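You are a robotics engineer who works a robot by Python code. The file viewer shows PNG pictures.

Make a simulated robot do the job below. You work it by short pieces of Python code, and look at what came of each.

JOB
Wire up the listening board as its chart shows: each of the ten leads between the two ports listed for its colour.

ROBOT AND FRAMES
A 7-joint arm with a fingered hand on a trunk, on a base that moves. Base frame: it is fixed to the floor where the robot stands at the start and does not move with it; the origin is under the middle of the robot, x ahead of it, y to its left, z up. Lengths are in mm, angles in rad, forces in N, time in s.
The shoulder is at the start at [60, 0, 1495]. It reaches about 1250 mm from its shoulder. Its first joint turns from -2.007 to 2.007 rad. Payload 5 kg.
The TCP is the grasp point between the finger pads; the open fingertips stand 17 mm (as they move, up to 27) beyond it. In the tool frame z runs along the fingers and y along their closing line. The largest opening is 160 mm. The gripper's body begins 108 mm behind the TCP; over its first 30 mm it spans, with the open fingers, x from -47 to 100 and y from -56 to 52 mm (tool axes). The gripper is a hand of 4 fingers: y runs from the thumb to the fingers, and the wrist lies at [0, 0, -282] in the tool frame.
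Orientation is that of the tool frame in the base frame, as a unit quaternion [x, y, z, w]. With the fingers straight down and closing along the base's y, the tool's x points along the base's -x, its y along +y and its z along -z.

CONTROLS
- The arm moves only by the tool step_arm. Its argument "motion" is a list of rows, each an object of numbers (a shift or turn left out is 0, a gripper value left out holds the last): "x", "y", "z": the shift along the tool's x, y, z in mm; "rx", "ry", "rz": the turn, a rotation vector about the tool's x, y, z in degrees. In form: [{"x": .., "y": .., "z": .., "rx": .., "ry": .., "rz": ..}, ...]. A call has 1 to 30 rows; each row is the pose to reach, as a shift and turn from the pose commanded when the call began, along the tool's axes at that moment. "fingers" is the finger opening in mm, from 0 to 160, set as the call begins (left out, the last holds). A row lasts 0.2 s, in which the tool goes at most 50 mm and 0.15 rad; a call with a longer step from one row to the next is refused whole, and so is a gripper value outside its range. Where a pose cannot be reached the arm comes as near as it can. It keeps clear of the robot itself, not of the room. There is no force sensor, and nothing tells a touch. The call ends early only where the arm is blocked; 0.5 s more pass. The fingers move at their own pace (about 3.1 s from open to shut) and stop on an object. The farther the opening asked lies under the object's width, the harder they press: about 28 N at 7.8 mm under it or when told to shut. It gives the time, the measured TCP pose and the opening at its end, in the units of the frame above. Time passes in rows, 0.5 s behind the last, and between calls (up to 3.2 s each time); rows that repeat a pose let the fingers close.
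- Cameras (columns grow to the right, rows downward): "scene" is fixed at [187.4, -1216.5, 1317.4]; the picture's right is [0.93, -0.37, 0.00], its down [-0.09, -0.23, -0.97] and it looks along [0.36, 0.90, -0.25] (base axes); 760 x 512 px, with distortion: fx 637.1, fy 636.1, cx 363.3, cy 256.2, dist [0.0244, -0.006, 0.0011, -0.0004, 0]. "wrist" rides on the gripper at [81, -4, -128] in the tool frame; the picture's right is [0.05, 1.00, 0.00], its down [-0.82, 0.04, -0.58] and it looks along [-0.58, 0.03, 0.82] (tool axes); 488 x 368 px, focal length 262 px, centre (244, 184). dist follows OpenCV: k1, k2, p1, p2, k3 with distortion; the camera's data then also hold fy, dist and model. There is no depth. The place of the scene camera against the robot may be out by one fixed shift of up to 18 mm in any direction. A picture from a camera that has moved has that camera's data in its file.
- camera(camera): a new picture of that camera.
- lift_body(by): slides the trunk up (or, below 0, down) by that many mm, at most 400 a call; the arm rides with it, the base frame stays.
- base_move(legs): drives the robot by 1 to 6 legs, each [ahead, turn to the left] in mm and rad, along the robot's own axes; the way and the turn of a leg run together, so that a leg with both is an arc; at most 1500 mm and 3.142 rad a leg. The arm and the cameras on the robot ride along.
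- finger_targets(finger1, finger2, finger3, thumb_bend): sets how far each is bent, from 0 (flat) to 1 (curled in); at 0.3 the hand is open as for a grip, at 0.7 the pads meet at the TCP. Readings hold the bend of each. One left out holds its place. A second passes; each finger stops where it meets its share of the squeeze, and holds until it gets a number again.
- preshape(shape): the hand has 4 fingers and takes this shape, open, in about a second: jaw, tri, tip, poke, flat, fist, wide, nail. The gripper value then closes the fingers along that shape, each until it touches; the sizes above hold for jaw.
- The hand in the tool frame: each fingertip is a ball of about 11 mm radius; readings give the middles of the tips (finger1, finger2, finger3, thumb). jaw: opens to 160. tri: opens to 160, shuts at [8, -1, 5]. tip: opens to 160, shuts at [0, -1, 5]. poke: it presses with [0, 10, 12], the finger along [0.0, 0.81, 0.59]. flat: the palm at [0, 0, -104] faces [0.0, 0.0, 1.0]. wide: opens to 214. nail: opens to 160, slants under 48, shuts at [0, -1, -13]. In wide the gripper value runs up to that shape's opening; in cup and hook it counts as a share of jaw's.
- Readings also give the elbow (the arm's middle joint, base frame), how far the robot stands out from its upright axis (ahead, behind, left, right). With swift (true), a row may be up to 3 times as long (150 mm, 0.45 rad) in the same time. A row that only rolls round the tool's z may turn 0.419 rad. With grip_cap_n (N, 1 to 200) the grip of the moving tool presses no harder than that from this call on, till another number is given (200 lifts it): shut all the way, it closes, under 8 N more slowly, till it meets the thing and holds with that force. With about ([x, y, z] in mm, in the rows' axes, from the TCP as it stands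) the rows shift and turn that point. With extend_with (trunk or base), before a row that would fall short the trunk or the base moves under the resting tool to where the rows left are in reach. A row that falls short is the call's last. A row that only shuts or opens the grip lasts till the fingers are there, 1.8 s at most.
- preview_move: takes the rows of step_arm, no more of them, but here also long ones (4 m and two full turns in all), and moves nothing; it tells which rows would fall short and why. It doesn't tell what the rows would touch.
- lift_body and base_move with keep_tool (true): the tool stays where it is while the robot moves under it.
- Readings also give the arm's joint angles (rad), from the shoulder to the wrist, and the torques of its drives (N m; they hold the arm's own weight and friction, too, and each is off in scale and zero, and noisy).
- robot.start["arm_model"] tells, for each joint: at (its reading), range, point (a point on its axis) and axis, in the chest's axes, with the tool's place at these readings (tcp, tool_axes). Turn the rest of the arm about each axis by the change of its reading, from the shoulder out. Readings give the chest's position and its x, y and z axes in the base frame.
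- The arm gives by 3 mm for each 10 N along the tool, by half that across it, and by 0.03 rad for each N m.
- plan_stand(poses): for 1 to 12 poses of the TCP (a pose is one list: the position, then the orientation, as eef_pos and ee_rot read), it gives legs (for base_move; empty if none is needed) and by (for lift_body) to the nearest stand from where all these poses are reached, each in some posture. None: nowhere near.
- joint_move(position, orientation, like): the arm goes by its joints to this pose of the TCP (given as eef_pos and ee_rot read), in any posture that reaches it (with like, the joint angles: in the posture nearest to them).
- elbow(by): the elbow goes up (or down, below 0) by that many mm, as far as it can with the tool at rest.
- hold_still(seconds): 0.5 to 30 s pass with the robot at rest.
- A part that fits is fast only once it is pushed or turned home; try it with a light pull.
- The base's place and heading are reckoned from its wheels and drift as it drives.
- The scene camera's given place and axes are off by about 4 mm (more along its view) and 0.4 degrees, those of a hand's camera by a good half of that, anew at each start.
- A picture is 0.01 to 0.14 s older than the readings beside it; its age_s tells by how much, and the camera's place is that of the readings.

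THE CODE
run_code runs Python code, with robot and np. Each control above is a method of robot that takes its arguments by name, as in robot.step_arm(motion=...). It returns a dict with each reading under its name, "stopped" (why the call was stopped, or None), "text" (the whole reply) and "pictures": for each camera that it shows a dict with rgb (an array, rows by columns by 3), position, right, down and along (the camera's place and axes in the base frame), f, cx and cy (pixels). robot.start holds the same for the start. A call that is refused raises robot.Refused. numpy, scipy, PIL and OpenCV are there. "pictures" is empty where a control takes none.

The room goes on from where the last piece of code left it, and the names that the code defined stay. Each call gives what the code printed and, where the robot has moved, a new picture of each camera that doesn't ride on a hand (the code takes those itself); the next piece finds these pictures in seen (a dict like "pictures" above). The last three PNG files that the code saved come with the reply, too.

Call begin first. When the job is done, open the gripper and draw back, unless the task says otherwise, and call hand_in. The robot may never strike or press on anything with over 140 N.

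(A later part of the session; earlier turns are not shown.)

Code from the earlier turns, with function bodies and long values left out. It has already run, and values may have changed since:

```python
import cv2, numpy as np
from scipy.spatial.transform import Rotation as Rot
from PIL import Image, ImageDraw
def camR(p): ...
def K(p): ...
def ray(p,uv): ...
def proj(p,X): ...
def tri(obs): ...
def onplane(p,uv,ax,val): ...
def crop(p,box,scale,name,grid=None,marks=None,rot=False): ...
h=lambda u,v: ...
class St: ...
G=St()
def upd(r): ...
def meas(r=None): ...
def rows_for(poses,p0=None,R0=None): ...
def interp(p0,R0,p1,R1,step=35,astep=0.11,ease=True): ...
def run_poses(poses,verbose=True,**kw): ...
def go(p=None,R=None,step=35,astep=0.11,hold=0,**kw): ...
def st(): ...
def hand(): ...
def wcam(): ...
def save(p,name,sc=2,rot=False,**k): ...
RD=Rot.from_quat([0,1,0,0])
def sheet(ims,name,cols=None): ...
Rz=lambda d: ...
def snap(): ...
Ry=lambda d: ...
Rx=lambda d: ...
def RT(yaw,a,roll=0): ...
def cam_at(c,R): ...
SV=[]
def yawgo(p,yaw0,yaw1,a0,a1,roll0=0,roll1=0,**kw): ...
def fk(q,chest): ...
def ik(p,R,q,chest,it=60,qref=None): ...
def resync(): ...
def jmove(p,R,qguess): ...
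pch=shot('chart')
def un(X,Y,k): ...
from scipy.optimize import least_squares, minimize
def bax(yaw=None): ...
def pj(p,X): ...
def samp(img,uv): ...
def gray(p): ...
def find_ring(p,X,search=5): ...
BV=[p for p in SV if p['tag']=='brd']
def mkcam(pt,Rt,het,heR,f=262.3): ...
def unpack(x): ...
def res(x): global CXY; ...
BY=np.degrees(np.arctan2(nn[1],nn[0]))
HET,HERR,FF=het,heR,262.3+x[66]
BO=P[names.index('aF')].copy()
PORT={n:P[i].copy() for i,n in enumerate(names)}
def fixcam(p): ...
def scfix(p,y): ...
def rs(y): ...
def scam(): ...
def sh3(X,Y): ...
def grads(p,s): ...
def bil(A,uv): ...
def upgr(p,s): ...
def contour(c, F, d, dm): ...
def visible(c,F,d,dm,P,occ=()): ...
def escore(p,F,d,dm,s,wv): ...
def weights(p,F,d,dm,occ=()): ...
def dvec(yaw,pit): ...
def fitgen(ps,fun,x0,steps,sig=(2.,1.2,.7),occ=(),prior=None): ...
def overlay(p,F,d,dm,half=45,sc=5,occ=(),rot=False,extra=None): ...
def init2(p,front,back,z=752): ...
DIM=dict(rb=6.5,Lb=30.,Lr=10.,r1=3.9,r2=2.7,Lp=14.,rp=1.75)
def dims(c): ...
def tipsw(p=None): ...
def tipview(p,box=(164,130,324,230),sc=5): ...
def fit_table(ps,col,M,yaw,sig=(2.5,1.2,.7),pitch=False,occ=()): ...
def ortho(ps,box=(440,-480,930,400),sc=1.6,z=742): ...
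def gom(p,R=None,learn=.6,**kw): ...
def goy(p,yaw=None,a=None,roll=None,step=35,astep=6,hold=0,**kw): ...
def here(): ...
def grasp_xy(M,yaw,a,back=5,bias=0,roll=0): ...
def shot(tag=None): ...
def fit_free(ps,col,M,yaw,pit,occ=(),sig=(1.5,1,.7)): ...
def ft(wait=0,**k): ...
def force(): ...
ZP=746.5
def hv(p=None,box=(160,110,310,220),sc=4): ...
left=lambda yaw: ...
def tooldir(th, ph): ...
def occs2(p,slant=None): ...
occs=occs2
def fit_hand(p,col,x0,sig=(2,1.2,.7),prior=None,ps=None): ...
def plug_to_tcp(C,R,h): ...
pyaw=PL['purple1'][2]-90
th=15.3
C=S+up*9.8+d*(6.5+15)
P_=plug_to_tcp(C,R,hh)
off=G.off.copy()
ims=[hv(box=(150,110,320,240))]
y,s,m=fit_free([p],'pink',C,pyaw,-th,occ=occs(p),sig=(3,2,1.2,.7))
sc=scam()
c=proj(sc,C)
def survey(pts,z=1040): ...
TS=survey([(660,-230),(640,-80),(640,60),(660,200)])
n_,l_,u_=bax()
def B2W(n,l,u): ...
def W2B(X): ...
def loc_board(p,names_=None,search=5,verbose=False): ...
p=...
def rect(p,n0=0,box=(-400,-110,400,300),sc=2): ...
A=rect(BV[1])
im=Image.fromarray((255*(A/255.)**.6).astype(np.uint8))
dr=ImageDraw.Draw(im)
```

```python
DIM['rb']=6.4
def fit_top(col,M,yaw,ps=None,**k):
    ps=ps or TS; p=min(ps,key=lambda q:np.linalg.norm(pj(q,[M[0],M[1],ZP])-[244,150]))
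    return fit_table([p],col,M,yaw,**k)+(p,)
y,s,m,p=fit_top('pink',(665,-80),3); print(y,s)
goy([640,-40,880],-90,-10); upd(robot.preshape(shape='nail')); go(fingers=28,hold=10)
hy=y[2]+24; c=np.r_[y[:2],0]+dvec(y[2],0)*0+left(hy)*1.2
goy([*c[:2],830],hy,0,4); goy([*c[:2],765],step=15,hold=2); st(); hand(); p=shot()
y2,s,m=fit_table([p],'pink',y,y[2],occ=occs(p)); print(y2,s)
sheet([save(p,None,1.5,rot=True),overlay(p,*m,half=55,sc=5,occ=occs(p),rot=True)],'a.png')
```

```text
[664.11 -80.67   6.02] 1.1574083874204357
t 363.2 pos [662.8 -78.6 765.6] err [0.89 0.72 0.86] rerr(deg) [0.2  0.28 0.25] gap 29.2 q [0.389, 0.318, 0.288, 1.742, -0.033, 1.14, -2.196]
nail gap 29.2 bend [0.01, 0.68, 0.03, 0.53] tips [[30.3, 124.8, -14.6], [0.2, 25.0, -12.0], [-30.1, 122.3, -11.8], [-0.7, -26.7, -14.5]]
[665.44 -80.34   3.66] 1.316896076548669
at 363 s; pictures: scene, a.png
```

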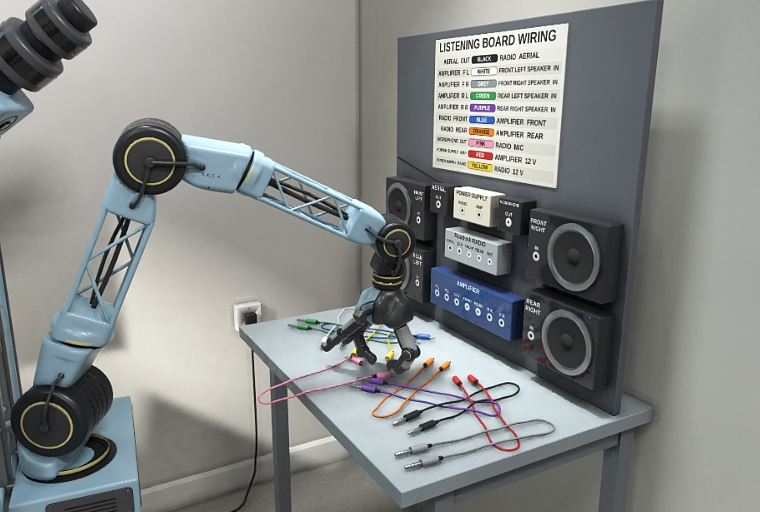

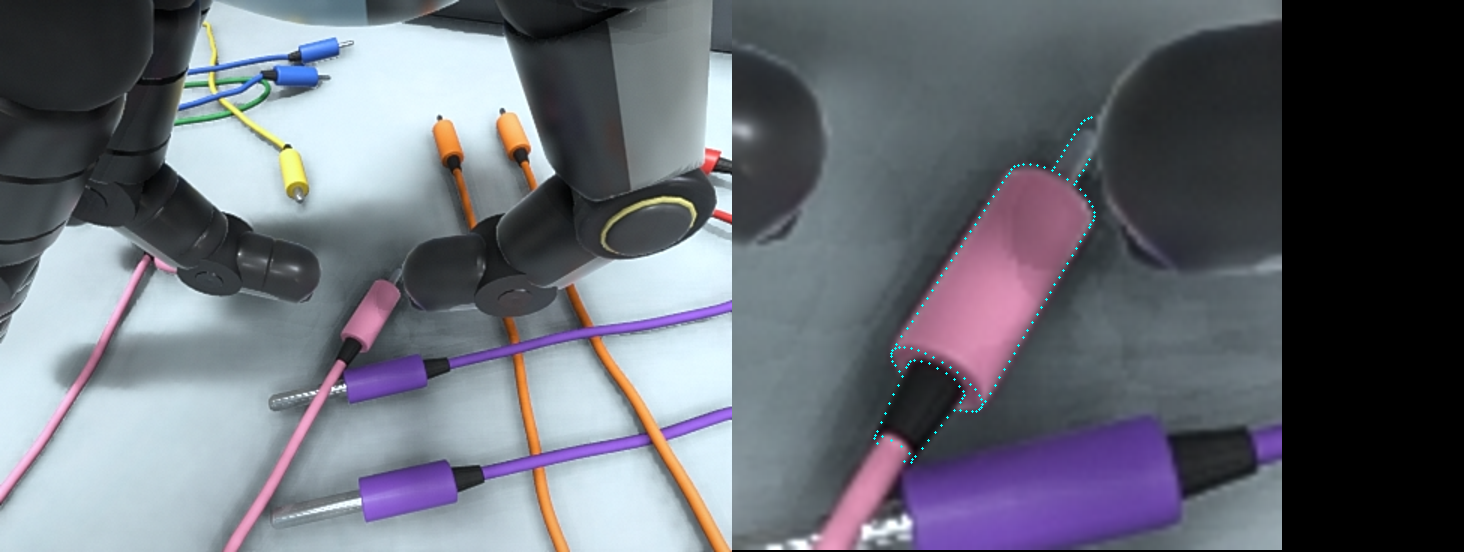

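```python
def nail_close(lift=40,cap=6):
    ps=[(G.p.copy(),G.R)]*4+[(G.p+[0,0,z],G.R) for z in np.arange(4,lift+1,7)]
    run_poses(ps,fingers=0,grip_cap_n=cap); hand()
c=np.r_[y2[:2],0]-dvec(y2[2],0)*2+left(hy)*1.2
goy([*c[:2],752],step=8,hold=1); off=G.off.copy(); go(np.array([*c[:2],739.5])-off,step=5,hold=2); st(); print(force())
nail_close()
p=shot(); h_,s,m=fit_hand(p,'pink',[-3,-2,-4,0,0]); print(h_,s); ims=[overlay(p,*m,half=55,sc=5,occ=occs(p),rot=True)]
if s>.7 and G.last['finger_gap']>2:
    ft(1,finger1=0,finger3=0); ft(0,finger1=0,finger3=0); hand()
    EN=-419.4; E=B2W(EN,-130,740-BO[2]); print(E)
    R=RT(BY-90,0,40); print(R.as_matrix().T)
    goy([590,-100,800],BY-90,0,10,step=20,astep=5)
    goy(E-R.apply([0,-1.5,25]),BY-90,0,40,step=20,astep=5,hold=2); st(); p=shot()
    h_,s,m=fit_hand(p,'pink',h_); print(h_,s)
    ims.append(crop(p,(0,0,488,368),1.5,None,rot=True,marks=pj(p,B2W(np.full(9,EN),np.linspace(-220,-60,9),np.full(9,740-BO[2])))))
sheet(ims,'a.png')
```

```text
t 365.1 pos [662.4 -79.7 739.4] err [0.38 0.3  0.91] rerr(deg) [0.23 0.17 0.25] gap 29.2 q [0.387, 0.34, 0.286, 1.772, -0.04, 1.087, -2.194]
[ -0.52 -26.21   2.04 -17.22   0.21   0.09   0.15]
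nail gap 7.3 bend [0.27, 0.74, 0.26, 0.58] tips [[30.0, 93.6, 4.5], [0.2, 11.5, -12.4], [-29.9, 95.2, 4.3], [-0.5, -19.2, -14.0]]
[-1.8  -2.59 -4.17  1.97 -9.14] 1.0881333718757191
fingers gap 122.4 bend [0.1, 0.74, 0.1, 0.58] tips [[30.0, 114.7, -7.3], [0.2, 11.5, -12.4], [-29.7, 115.2, -8.4], [-0.5, -19.2, -14.0]]
[ 508.31 -180.15  740.  ]
[[-0.11  0.99 -0.  ]
 [ 0.76  0.09  0.64]
 [ 0.64  0.07 -0.77]]
t 379.4 pos [ 492.5 -181.9  760.6] err [0.59 0.64 0.74] rerr(deg) [ 0.27 -0.06 -0.06] gap 123.4 q [0.391, -0.18, -0.26, 2.491, 1.002, 0.506, -1.59]
[-2.24 -2.96 -0.63 -1.09  1.12] 1.075756817783505
at 379 s; pictures: scene, a.png
```

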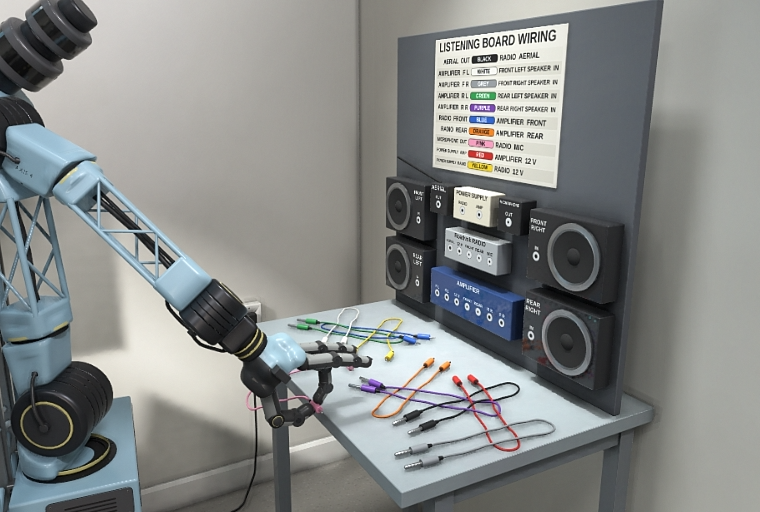

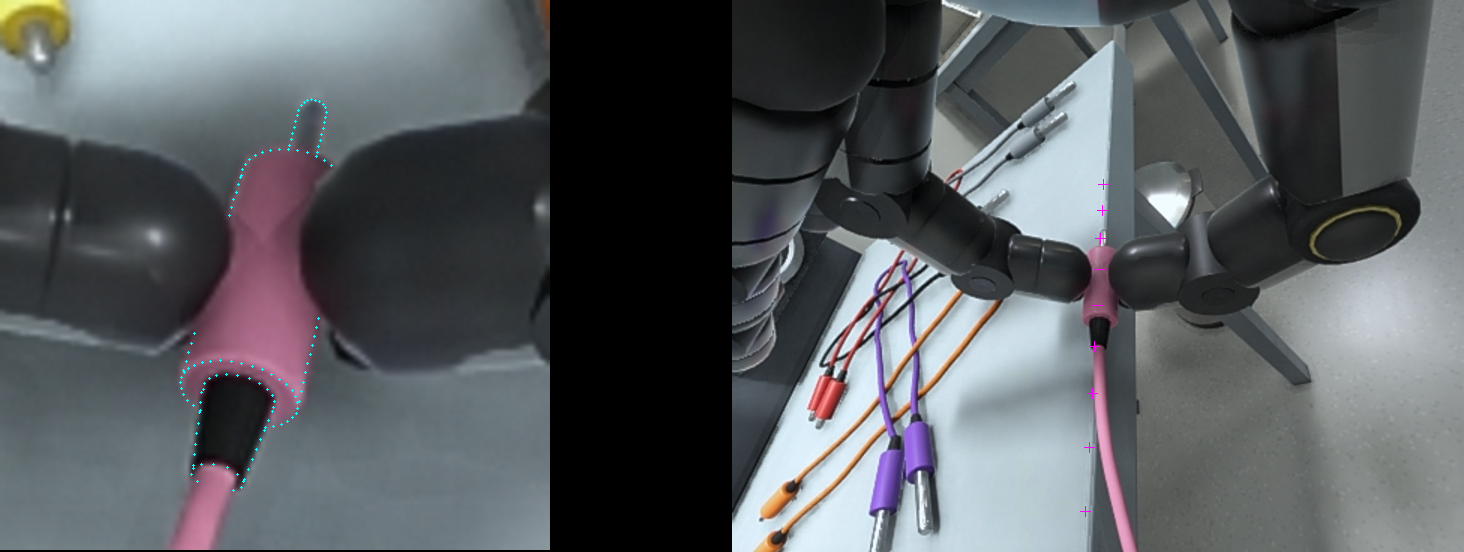

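```python
go(fingers=0,grip_cap_n=5,hold=3); hand()
P0=G.p.copy(); zt=G.R.apply([0,0,1]); ims=[]
for dz in (20,24,28,31.5):
    go(P0+zt*dz,step=4,hold=2); p=shot(); h_,s,m=fit_hand(p,'pink',h_+[0,0,-2,0,0],sig=(3,2,1.2,.7)); print(dz,(meas()[0]-P0-G.off)@zt,h_,round(s,2),G.last['finger_gap'],G.last['fingertips'][1::2]); ims.append(hv(p,box=(170,120,300,240)))
go(P0+zt*15,step=5,hold=1); p=shot(); h_,s,m=fit_hand(p,'pink',h_,sig=(3,2,1.2,.7)); print(h_,s,G.last['finger_gap']); ims.append(hv(p,box=(170,120,300,240)))
upd(robot.hold_still(seconds=10)); p=shot(); h_,s,m=fit_hand(p,'pink',h_,sig=(3,2,1.2,.7)); print(h_,s,G.last['finger_gap']); ims.append(hv(p,box=(170,120,300,240)))
sheet(ims,'a.png',3)
```

```text
nail gap 3.6 bend [0.15, 0.74, 0.15, 0.59] tips [[30.0, 109.9, -3.8], [0.2, 10.7, -12.8], [-30.0, 107.3, -2.0], [-0.8, -16.9, -13.2]]
20 20.452708711934612 [-13.43  -1.54  15.04 -24.12  -1.49] 0.82 3.6 [[0.2, 10.7, -12.8], [-0.8, -16.9, -13.2]]
24 23.703747584503038 [-0.79 -2.24 -2.92 -0.22  0.82] 0.98 5.3 [[0.2, 10.7, -12.8], [-0.3, -17.7, -14.1]]
28 23.583781031959546 [-14.33  -0.42  12.15 -24.86   0.31] 0.85 6.6 [[1.0, 10.9, -13.3], [-0.2, -16.7, -14.7]]
31.5 24.389950951055848 [-14.49  -0.95  11.07 -26.51  -0.53] 0.87 8.1 [[1.0, 10.9, -13.3], [-0.2, -16.7, -14.7]]
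[-13.05  -0.63  12.86 -24.8   -0.48] 0.8278017079089018 4.3
[-14.16  -0.54  14.32 -25.69  -0.28] 0.8083842684303119 4.3
at 396 s; pictures: scene, a.png
```

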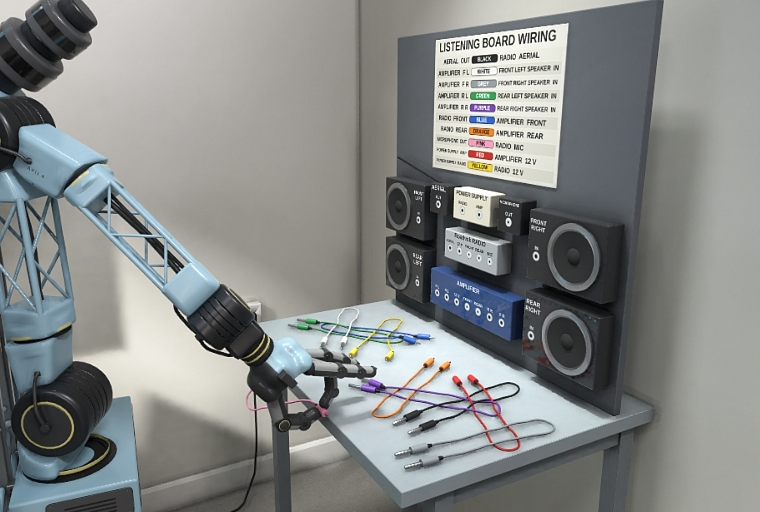

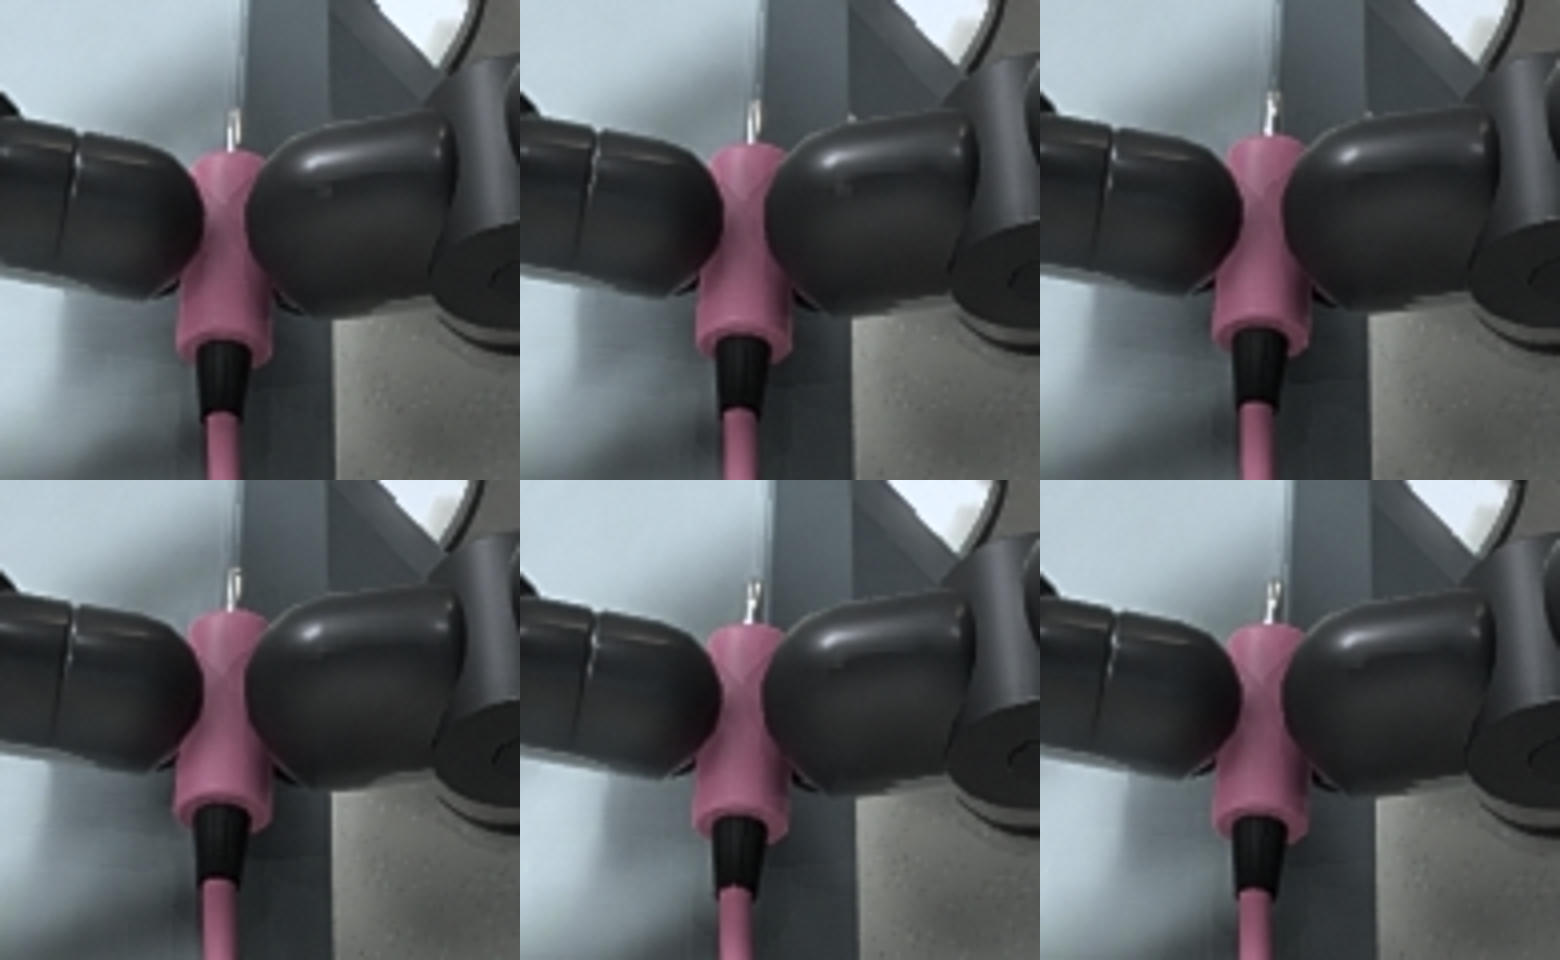

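```python
ims=[]
def rep(tag):
    p=shot(); print(tag,round((meas()[0]-P0-G.off)@zt,1),G.last['finger_gap'],G.last['fingertips'][1::2]); ims.append(hv(p,box=(170,120,300,240)))
go(P0+zt*27,step=5,hold=2); rep('press')
go(P0+zt*31,fingers=11,grip_cap_n=200,step=4,hold=3); rep('open11')
go(P0+zt*32.5,hold=2); rep('more')
go(fingers=0,grip_cap_n=8,hold=5); rep('shut')
go(P0+zt*15,step=5,hold=1); rep('off')
upd(robot.hold_still(seconds=10)); rep('wait')
sheet(ims,'a.png',3)
```

```text
press 23.0 6.3 [[0.5, 11.1, -12.2], [-0.2, -16.8, -15.0]]
open11 31.7 10.5 [[0.2, 14.4, -12.0], [0.1, -20.3, -14.5]]
more 32.3 11.5 [[-0.1, 13.9, -13.1], [0.4, -19.1, -15.6]]
shut 32.2 8.7 [[-0.3, 12.9, -11.4], [0.1, -18.4, -15.8]]
off 15.8 8.7 [[-0.3, 12.9, -11.4], [0.1, -18.4, -15.8]]
wait 15.9 8.7 [[-0.3, 12.9, -11.4], [0.1, -18.4, -15.8]]
at 412 s; pictures: scene, a.png
```

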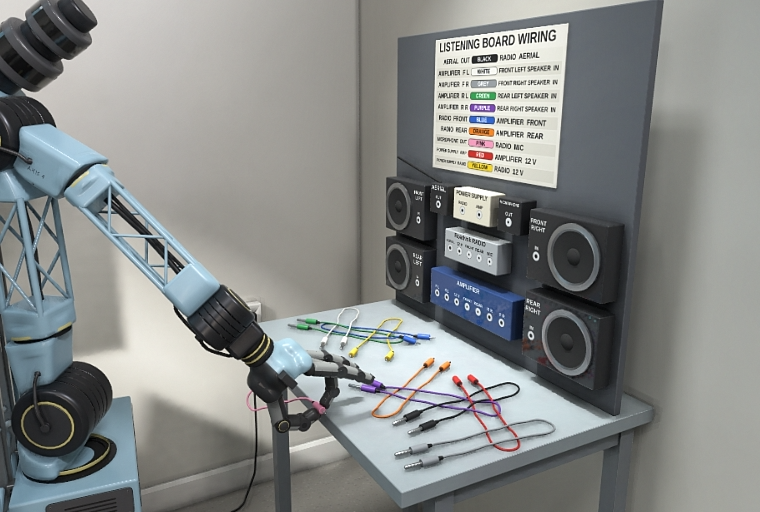

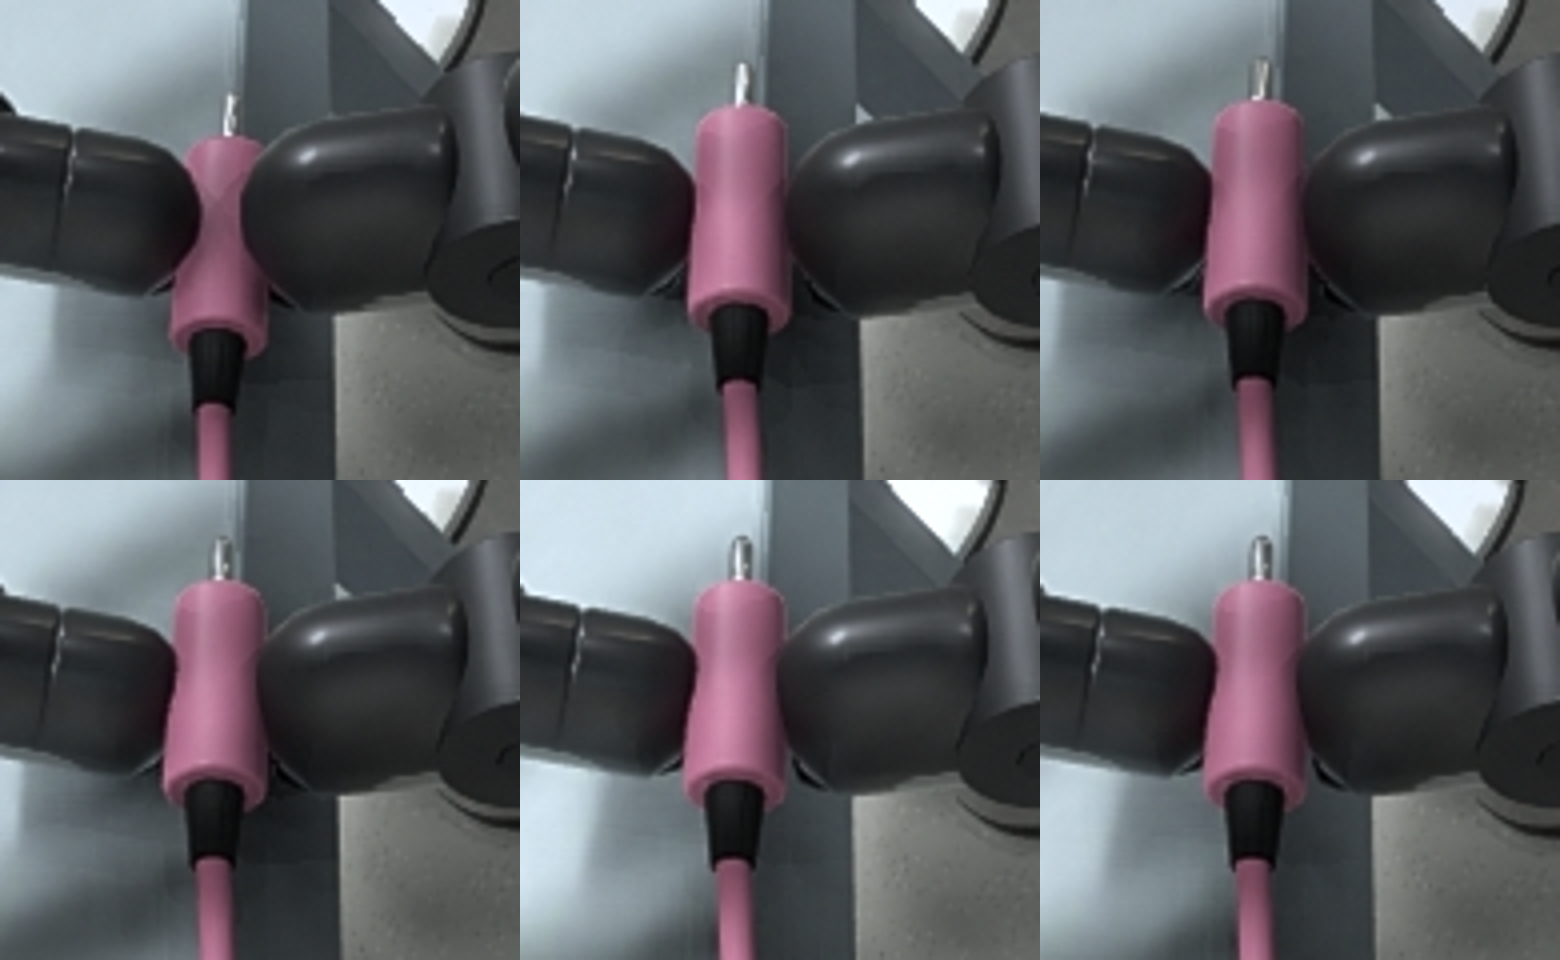

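```python
ims=[]
def clear_prior(): pass
p=SV[-1]; h_,s,m=fit_hand(p,'pink',[-1,-2,-12,0,0],sig=(1.5,1,.7)); print(h_,s)
go(P0+zt*31.5,step=5,hold=1)
PV=np.array([0,-2.,-13.5]); Cw=G.p+G.R.apply(PV)
ps=[(Cw-RT(G.yaw,a,40).apply(PV),RT(G.yaw,a,40)) for a in np.linspace(0,36,13)[1:]]
run_poses(ps+[ps[-1]]*2); G.a=36; st(); hand(); p=shot()
h_,s,m=fit_hand(p,'pink',[-1,-2,-12,34,0],sig=(2,1.2,.7)); print(h_,s); ims.append(overlay(p,*m,half=55,sc=5,occ=occs(p),rot=True))
go(G.p-zt*25,step=6,hold=1); p=shot(); h_,s,m=fit_hand(p,'pink',h_,sig=(1.5,1,.7)); print(h_,s); ims.append(overlay(p,*m,half=55,sc=5,occ=occs(p),rot=True))
ims.append(save(p,None,1.5,rot=True))
sheet(ims,'a.png',3)
```

```text
[ -1.46  -0.84 -10.9   -1.94   1.98] 0.9928221659148629
!! stopped None err [ 3.42  4.54 -0.9 ] 0.38
t: 415.2
eef_pos: [514.7, -183.8, 736.8]
ee_rot: [0.654, 0.667, 0.174, 0.311]
finger_gap: 8.8
shape: nail
bend: [0.27, 0.73, 0.24, 0.58]
fingertips: [[29.4, 95.3, 5.4], [-0.3, 12.9, -11.4], [-30.0, 98.4, 3.6], [0.1, -18.4, -15.8]]
joint angles: [0.255, -0.166, -0.187, 2.562, 1.325, 0.096, -1.759]
joint torques: [0.75, -9.42, 1.08, -18.67, -0.01, -0.24, -0.03]
elbow: [18.4, 1.4, 1257.5]
out of reach, approached as far as the arm can: row 6 (row 6: joint 4 at its end (1 is at the shoulder); short by 2.0 mm and 0.07 rad)
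joints allow a turn about the tool's z of: [1.222, -1.047]
trunk travel left (down, up): [-113.0, 877.0]
robot x, y, heading: [2.9, 2.6, -0.001]
stands out: [607.0, 310.0, 350.0, 350.0]
chest position: [-1.5, -0.5, 757.2]
chest axes: [[1.0, 0.0, 0.0001], [0.0, 1.0, -0.0001], [-0.0001, 0.0001, 1.0]]
Traceback (most recent call last):
  File "code39", line 8, in <module>
    run_poses(ps+[ps[-1]]*2); G.a=36; st(); hand(); p=shot()
    ~~~~~~~~~^^^^^^^^^^^^^^^
  File "code3", line 36, in run_poses
    raise RuntimeError('move fell short')
RuntimeError: move fell short
at 415 s; pictures: scene
```

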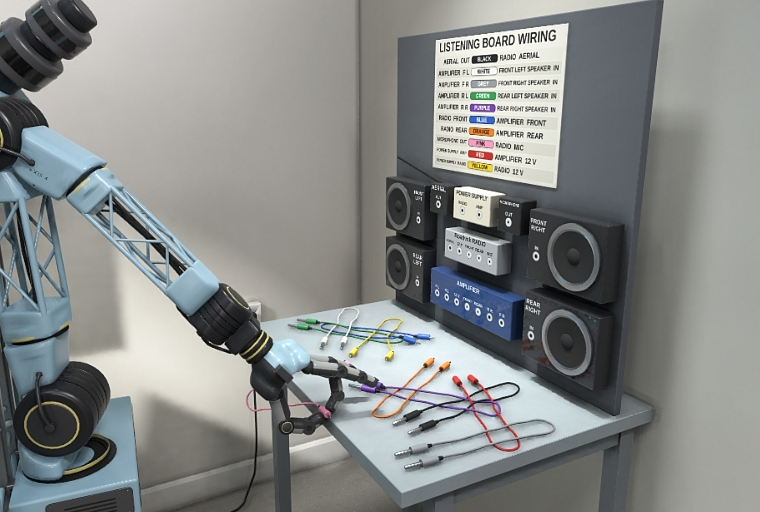

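```python
def sync_angles():
    e=(G.R*RD.inv()).as_euler('ZXY',degrees=True); y=e[0]+360*round((G.yaw-e[0])/360); G.yaw,G.roll,G.a=y,e[1],-e[2]
G.p=G.p-G.off; sync_angles(); print(G.yaw,G.a,G.roll)
go(G.p+[0,0,22],step=6,hold=1); st()
p=shot(); h_,s,m=fit_hand(p,'pink',[-1,-1,-11,12,0],sig=(1.5,1,.7)); print(h_,s); ims=[overlay(p,*m,half=55,sc=5,occ=occs(p),rot=True)]
E=B2W(EN-1,-270,740-BO[2]); zt=RT(BY-90,0,40).apply([0,0,1]); a0=h_[3]
R=RT(BY-90,a0,40); goy(E-zt*22-R.apply(PV),BY-90,a0,40,step=20,hold=2); st()
p=shot(); ims.append(crop(p,(0,0,488,368),1.5,None,rot=True,marks=pj(p,B2W(np.full(9,EN-1),np.linspace(-350,-190,9),np.full(9,740-BO[2])))))
sheet(ims,'a.png')
```

```text
-83.75565928967697 14.099870994252043 39.72909098253129
t 416.2 pos [ 515.6 -183.9  755.3] err [ 1.98  0.58 -3.  ] rerr(deg) [0. 0. 0.] gap 8.5 q [0.452, -0.195, -0.005, 2.541, 1.026, 0.147, -1.45]
[ -2.32  -0.69 -10.21   2.82   1.58] 1.306142876445231
t 418.6 pos [ 520.4 -320.7  743.6] err [ 2.27  0.45 -3.71] rerr(deg) [-0.03  0.22 -0.09] gap 8.5 q [0.515, 0.063, -0.36, 2.293, 1.114, 0.621, -1.848]
at 419 s; pictures: scene, a.png
```

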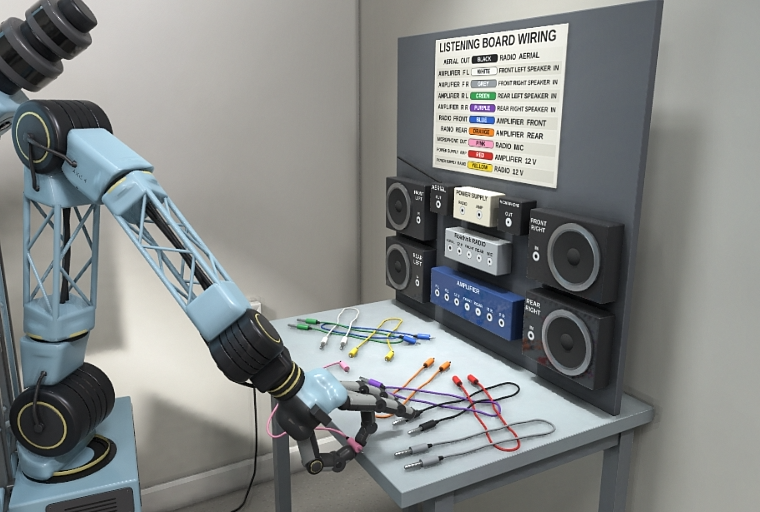

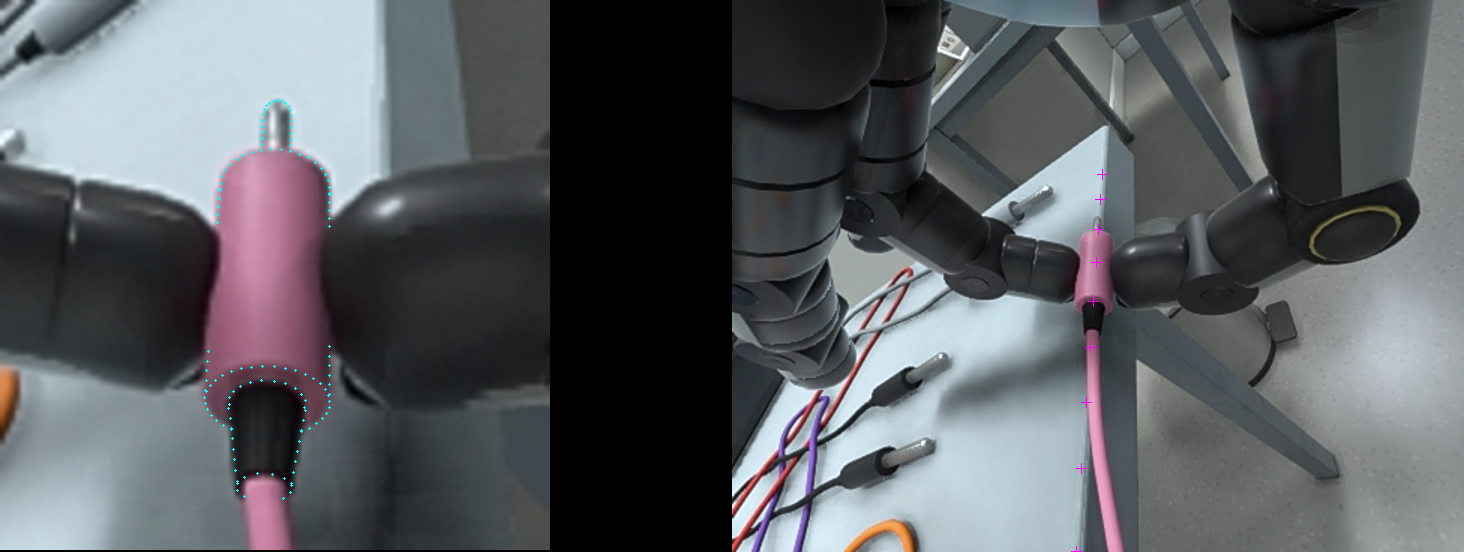

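```python
G.off=np.array([2.2,.5,-3.4]); ims=[]
E=B2W(EN-2,-270,740-BO[2]); Cw=E-zt*6.0-G.off
go(Cw-G.R.apply(PV),step=4,hold=2); st(); print(force()); 
go(fingers=12,grip_cap_n=200,hold=3); hand(); ims.append(hv(box=(170,120,300,240)))
ps=[(Cw-RT(G.yaw,a,40).apply(PV),RT(G.yaw,a,40)) for a in np.linspace(G.a,36,13)[1:]]
run_poses(ps+[ps[-1]]*2); G.a=36; st(); hand(); ims.append(hv(box=(170,120,300,240)))
go(fingers=0,grip_cap_n=8,hold=5); hand()
go(G.p-zt*25,step=6,hold=1); p=shot(); h_,s,m=fit_hand(p,'pink',[-1,-1,-11,33,0],sig=(1.5,1,.7)); print(h_,s); ims.append(overlay(p,*m,half=55,sc=4.5,occ=occs(p),rot=True))
sheet(ims,'a.png',3)
```

```text
t 419.8 pos [ 528.3 -320.   735.8] err [ 2.06 -0.07 -3.15] rerr(deg) [-0.03  0.22 -0.09] gap 8.5 q [0.51, 0.084, -0.349, 2.292, 1.15, 0.607, -1.874]
[  1.11 -18.42   1.03 -17.38   0.68   0.18   0.22]
nail gap 10.5 bend [0.27, 0.73, 0.24, 0.57] tips [[29.4, 95.3, 5.4], [-0.2, 14.5, -12.7], [-29.8, 97.3, 3.6], [0.4, -19.8, -14.2]]
!! stopped None err [ 2.08  3.94 -4.42] 0.18
t: 423.2
eef_pos: [527.5, -323.4, 736.5]
ee_rot: [0.666, 0.634, 0.108, 0.377]
finger_gap: 12.2
shape: nail
bend: [0.27, 0.73, 0.24, 0.57]
fingertips: [[29.4, 95.3, 5.4], [-0.2, 14.5, -12.7], [-29.8, 97.3, 3.6], [0.6, -19.2, -15.5]]
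joint angles: [0.419, -0.01, -0.229, 2.454, 2.452, 0.134, -3.021]
joint torques: [0.73, -14.69, -0.35, -17.38, 0.13, 1.45, 0.13]
elbow: [89.6, -23.9, 1256.0]
out of reach, approached as far as the arm can: row 10 (row 10: joint 7 at its end (1 is at the shoulder); short by 1.0 mm and 0.087 rad)
joints allow a turn about the tool's z of: [5.934, 0.0]
trunk travel left (down, up): [-113.0, 877.0]
robot x, y, heading: [2.9, 2.6, -0.001]
stands out: [625.0, 310.0, 350.0, 361.0]
chest position: [-1.4, -0.6, 757.2]
chest axes: [[1.0, 0.0, 0.0], [0.0, 1.0, 0.0], [0.0, 0.0, 1.0]]
Traceback (most recent call last):
  File "code41", line 7, in <module>
    run_poses(ps+[ps[-1]]*2); G.a=36; st(); hand(); ims.append(hv(box=(170,120,300,240)))
    ~~~~~~~~~^^^^^^^^^^^^^^^
  File "code3", line 36, in run_poses
    raise RuntimeError('move fell short')
RuntimeError: move fell short
at 423 s; pictures: scene
```

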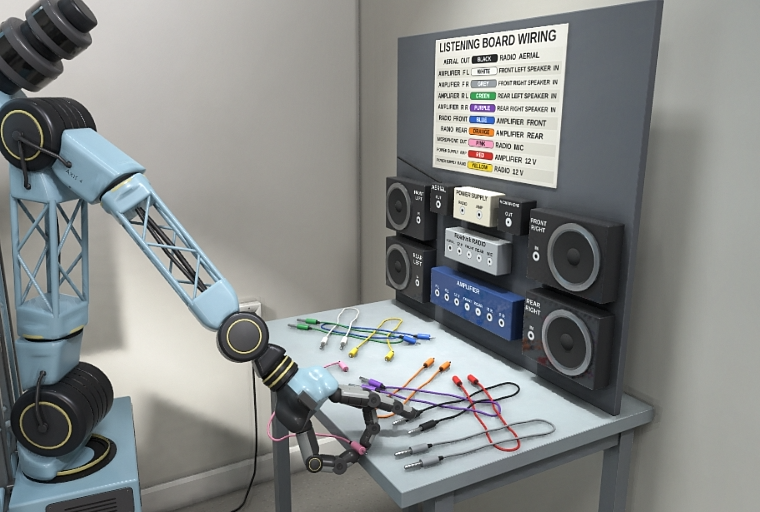

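```python
G.off=np.array([2.,.3,-1.]); G.p=G.p-G.off; sync_angles(); print(G.yaw,G.a,G.roll)
try: go(fingers=0,grip_cap_n=8,hold=5)
except Exception as e: print(e)
hand(); ims=[hv(box=(170,120,300,240))]
goy(here()+[0,0,25],G.yaw,G.a-10,G.roll,step=6,hold=1); st()
p=shot(); h_,s,m=fit_hand(p,'pink',[-1,-1,-11,22,0],sig=(1.5,1,.7)); print(h_,s); ims.append(overlay(p,*m,half=55,sc=4.5,occ=occs(p),rot=True))
goy([620,-150,800],G.yaw,10,10,step=20,hold=1); st()
p=shot(); h_,s,m=fit_hand(p,'pink',h_,sig=(1.5,1,.7)); print(h_,s); ims.append(overlay(p,*m,half=55,sc=4.5,occ=occs(p),rot=True))
sheet(ims,'a.png',3)
```

```text
-83.35729452446927 25.785896783044045 39.75845781929949
nail gap 9.4 bend [0.26, 0.73, 0.21, 0.58] tips [[29.4, 95.3, 5.4], [0.4, 13.8, -13.3], [-30.3, 100.9, 2.0], [-0.6, -18.7, -15.0]]
t 426.6 pos [ 527.  -324.6  761.6] err [ 1.5 -0.9 -0.9] rerr(deg) [0.34 0.02 0.18] gap 9.3 q [0.436, -0.026, -0.318, 2.36, 1.182, 0.323, -1.827]
[ -1.37  -0.58 -12.14  18.57   4.44] 1.305118628939303
t 429.6 pos [ 621.7 -152.6  800. ] err [ 3.45 -2.9  -0.95] rerr(deg) [0.19 0.08 0.13] gap 7.9 q [0.258, 0.096, 0.047, 1.958, -0.145, 0.871, -0.236]
[-2.8  -0.02 -9.7  15.96  3.08] 1.3678275194752554
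at 430 s; pictures: scene, a.png
```

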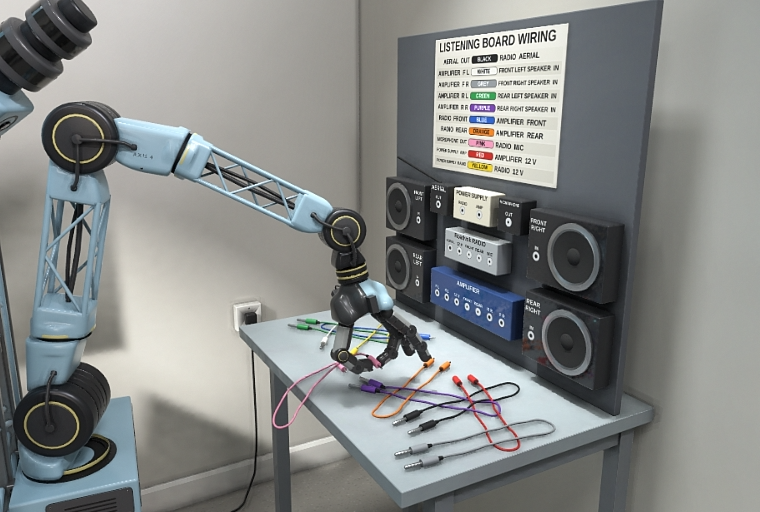

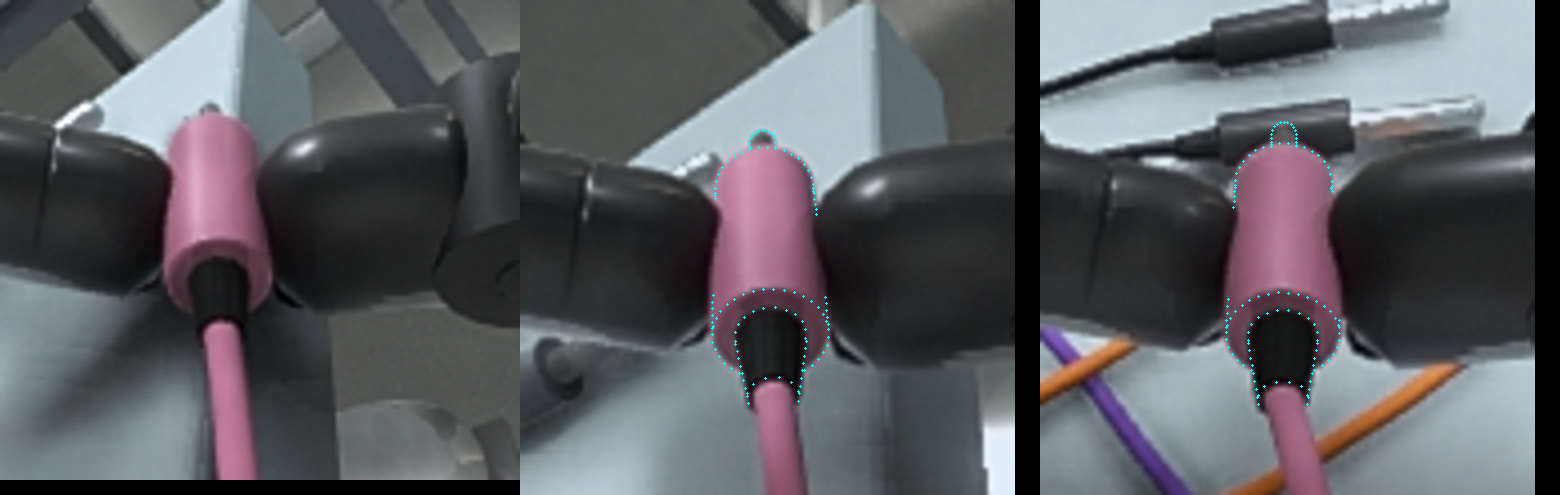

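```python
G.off=np.array([3,-2.,-.9])
goy([770,-20,810],-30,15,0,step=20,hold=1); st(); hand(); ims=[hv(box=(170,120,300,240))]
p=SV[-1]; h_,s,m=fit_hand(p,'pink',h_,sig=(1.5,1,.7)); print(h_,s)
ft(1,finger1=0,finger3=0)
ft(0,finger2=.70,thumb_bend=.70); hand(); ims.append(hv(box=(170,120,300,240)))
upd(robot.hold_still(seconds=3)); hand(); ims.append(hv(box=(170,120,300,240)))
sheet(ims,'a.png',3)
```

```text
t 432.6 pos [768.9 -19.5 812. ] err [ 1.9 -1.5  1.1] rerr(deg) [ 0.47  0.01 -0.09] gap 7.9 q [0.155, 0.335, 0.229, 1.627, -0.251, 0.979, -0.874]
nail gap 7.9 bend [0.27, 0.73, 0.27, 0.58] tips [[30.4, 94.0, 5.4], [-0.1, 14.3, -11.7], [-29.4, 94.7, 3.7], [-0.1, -16.9, -14.9]]
[-3.04  0.02 -8.89 15.83  2.58] 1.5285647150050077
fingers gap 127.4 bend [0.04, 0.71, 0.04, 0.62] tips [[30.2, 121.8, -12.8], [0.1, 16.0, -5.9], [-30.5, 121.0, -13.2], [0.0, -16.7, -8.9]]
fingers gap 127.6 bend [0.04, 0.71, 0.04, 0.62] tips [[30.2, 123.4, -13.4], [0.1, 16.0, -5.9], [-30.5, 121.0, -13.2], [0.0, -16.7, -8.9]]
at 441 s; pictures: scene, a.png
```

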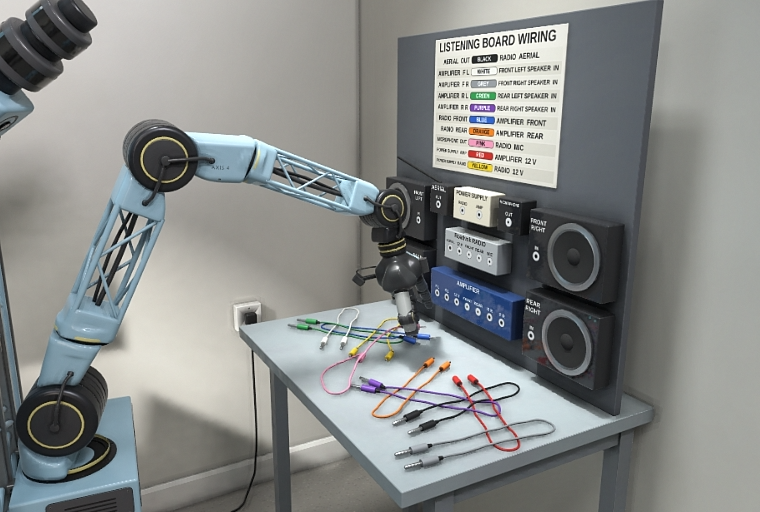

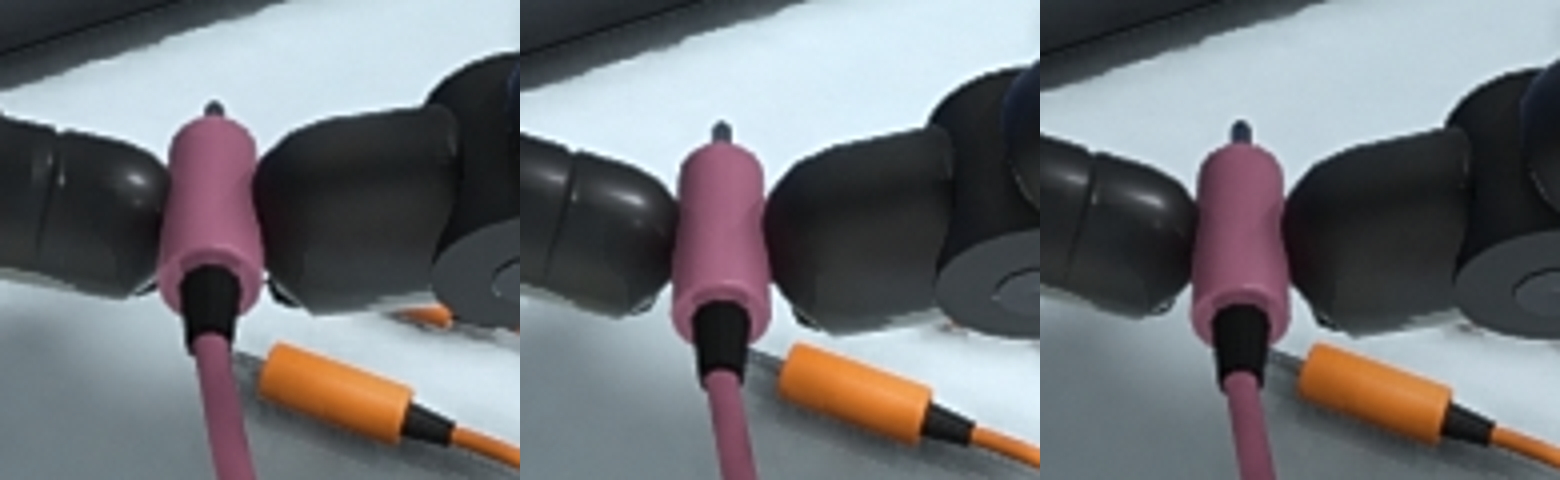

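```python
ims=[]
p=SV[-1]; h_,s,m=fit_hand(p,'pink',h_+[0,0,6,0,0],sig=(2,1,.7)); print(h_,s)
for k in range(3):
    z0=G.last['fingertips'][1][2]
    ft(0,finger2=.70,thumb_bend=.70); hand(); p=shot(); ims.append(hv(p,box=(170,120,300,240)))
    h_,s,m=fit_hand(p,'pink',h_+[0,0,G.last['fingertips'][1][2]-z0,0,0],sig=(2,1,.7)); print(h_,s)
sheet(ims,'a.png',3)
```

```text
[-2.19  1.57 -2.76 12.27  3.78] 1.5579368678311238
fingers gap 130.4 bend [0.0, 0.7, 0.02, 0.64] tips [[29.8, 126.0, -16.2], [0.5, 17.5, -2.6], [-29.7, 123.7, -14.9], [0.5, -15.4, -5.9]]
[-1.99  2.28  1.47 11.06  4.54] 1.501499653484604
fingers gap 128.8 bend [0.0, 0.7, 0.0, 0.65] tips [[29.8, 126.0, -16.2], [-0.1, 15.5, -0.7], [-30.7, 126.2, -17.2], [0.3, -14.1, -2.8]]
[-17.78   1.46  39.47  14.38  21.34] 0.47816437519079624
fingers gap 126.9 bend [0.0, 0.71, 0.0, 0.7] tips [[29.8, 126.0, -16.2], [-0.1, 11.0, 3.2], [-30.7, 126.2, -17.2], [0.0, -10.5, 2.8]]
[-17.96   1.11  45.61  22.64  16.56] 0.377780976082428
at 445 s; pictures: scene, a.png
```

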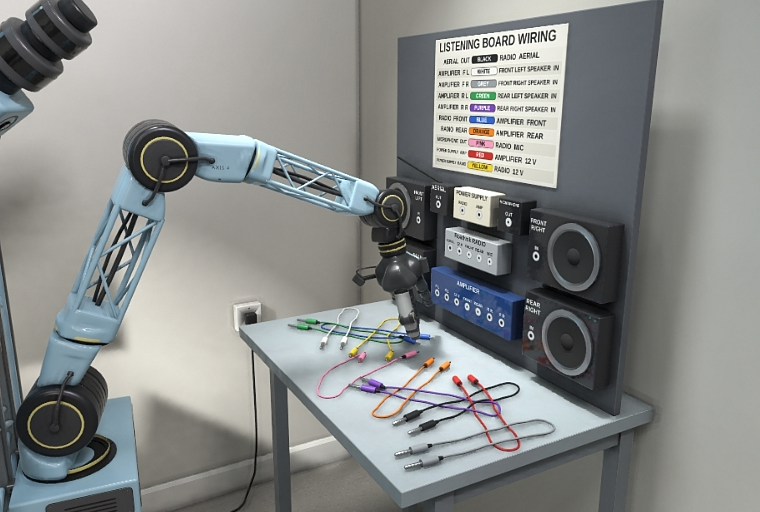

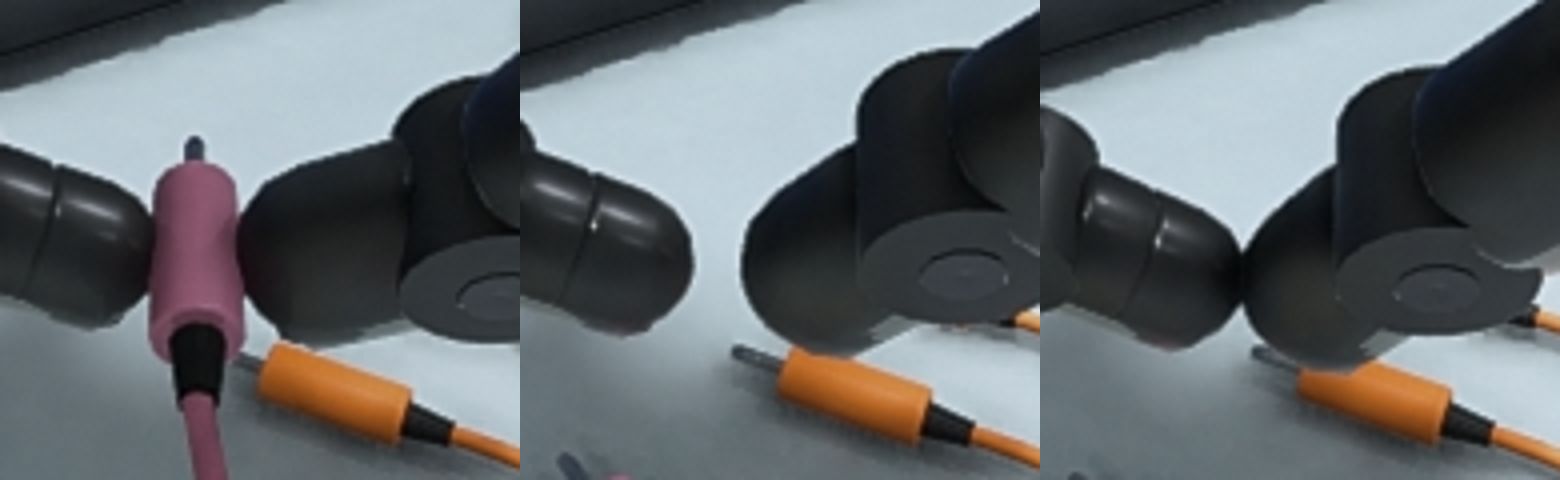

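```python
goy([700,-20,900],-30,15,0); 
upd(robot.preshape(shape='nail')); go(fingers=24,grip_cap_n=200,hold=12); hand()
for k in range(8):
    ft(0,finger1=0,finger3=1.0); 
    if G.last['bend'][2]>.985: break
print(k); hand(); ims=[hv(box=(150,120,320,240),sc=3)]
for b in (.8,.8):
    ft(0,finger2=b,thumb_bend=b); hand(); ims.append(hv(box=(150,120,320,240),sc=3))
for b in (.68,.68,.68,.68,.68):
    ft(0,finger2=b,thumb_bend=b); hand(); ims.append(hv(box=(150,120,320,240),sc=3))
sheet(ims,'a.png',4)
```

```text
nail gap 24.0 bend [0.03, 0.7, 0.01, 0.54] tips [[30.5, 122.6, -11.5], [0.0, 23.3, -11.8], [-29.6, 125.0, -15.1], [-0.1, -25.0, -13.7]]
5
fingers gap 138.7 bend [0.0, 0.7, 1.0, 0.55] tips [[30.3, 125.5, -16.4], [0.0, 23.3, -11.8], [-29.4, -24.0, -53.3], [-0.3, -24.7, -12.8]]
fingers gap 112.0 bend [0.0, 0.68, 1.0, 0.74] tips [[30.3, 125.5, -16.4], [0.7, 20.1, -1.6], [-29.4, -24.0, -53.3], [-1.8, 2.0, -11.9]]
fingers gap 110.8 bend [0.0, 0.67, 1.0, 0.77] tips [[30.3, 125.5, -16.4], [0.2, 20.3, 1.2], [-29.4, -24.0, -53.3], [-0.2, 3.4, -10.8]]
fingers gap 121.3 bend [0.0, 0.68, 1.0, 0.7] tips [[30.3, 125.5, -16.4], [-0.4, 14.3, 5.3], [-29.4, -24.0, -53.3], [0.8, -7.2, -6.4]]
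fingers gap 121.3 bend [0.0, 0.68, 1.0, 0.69] tips [[30.3, 125.5, -16.4], [-0.4, 14.3, 5.3], [-29.4, -24.0, -53.3], [0.8, -7.2, -6.4]]
fingers gap 121.3 bend [0.0, 0.68, 1.0, 0.69] tips [[30.3, 125.5, -16.4], [-0.4, 14.3, 5.3], [-29.4, -24.0, -53.3], [0.8, -7.2, -6.4]]
fingers gap 121.3 bend [0.0, 0.68, 1.0, 0.69] tips [[30.3, 125.5, -16.4], [-0.4, 14.3, 5.3], [-29.4, -24.0, -53.3], [0.8, -7.2, -6.4]]
fingers gap 121.3 bend [0.0, 0.68, 1.0, 0.69] tips [[30.3, 125.5, -16.4], [-0.4, 14.3, 5.3], [-29.4, -24.0, -53.3], [0.8, -7.2, -6.4]]
at 466 s; pictures: scene
```

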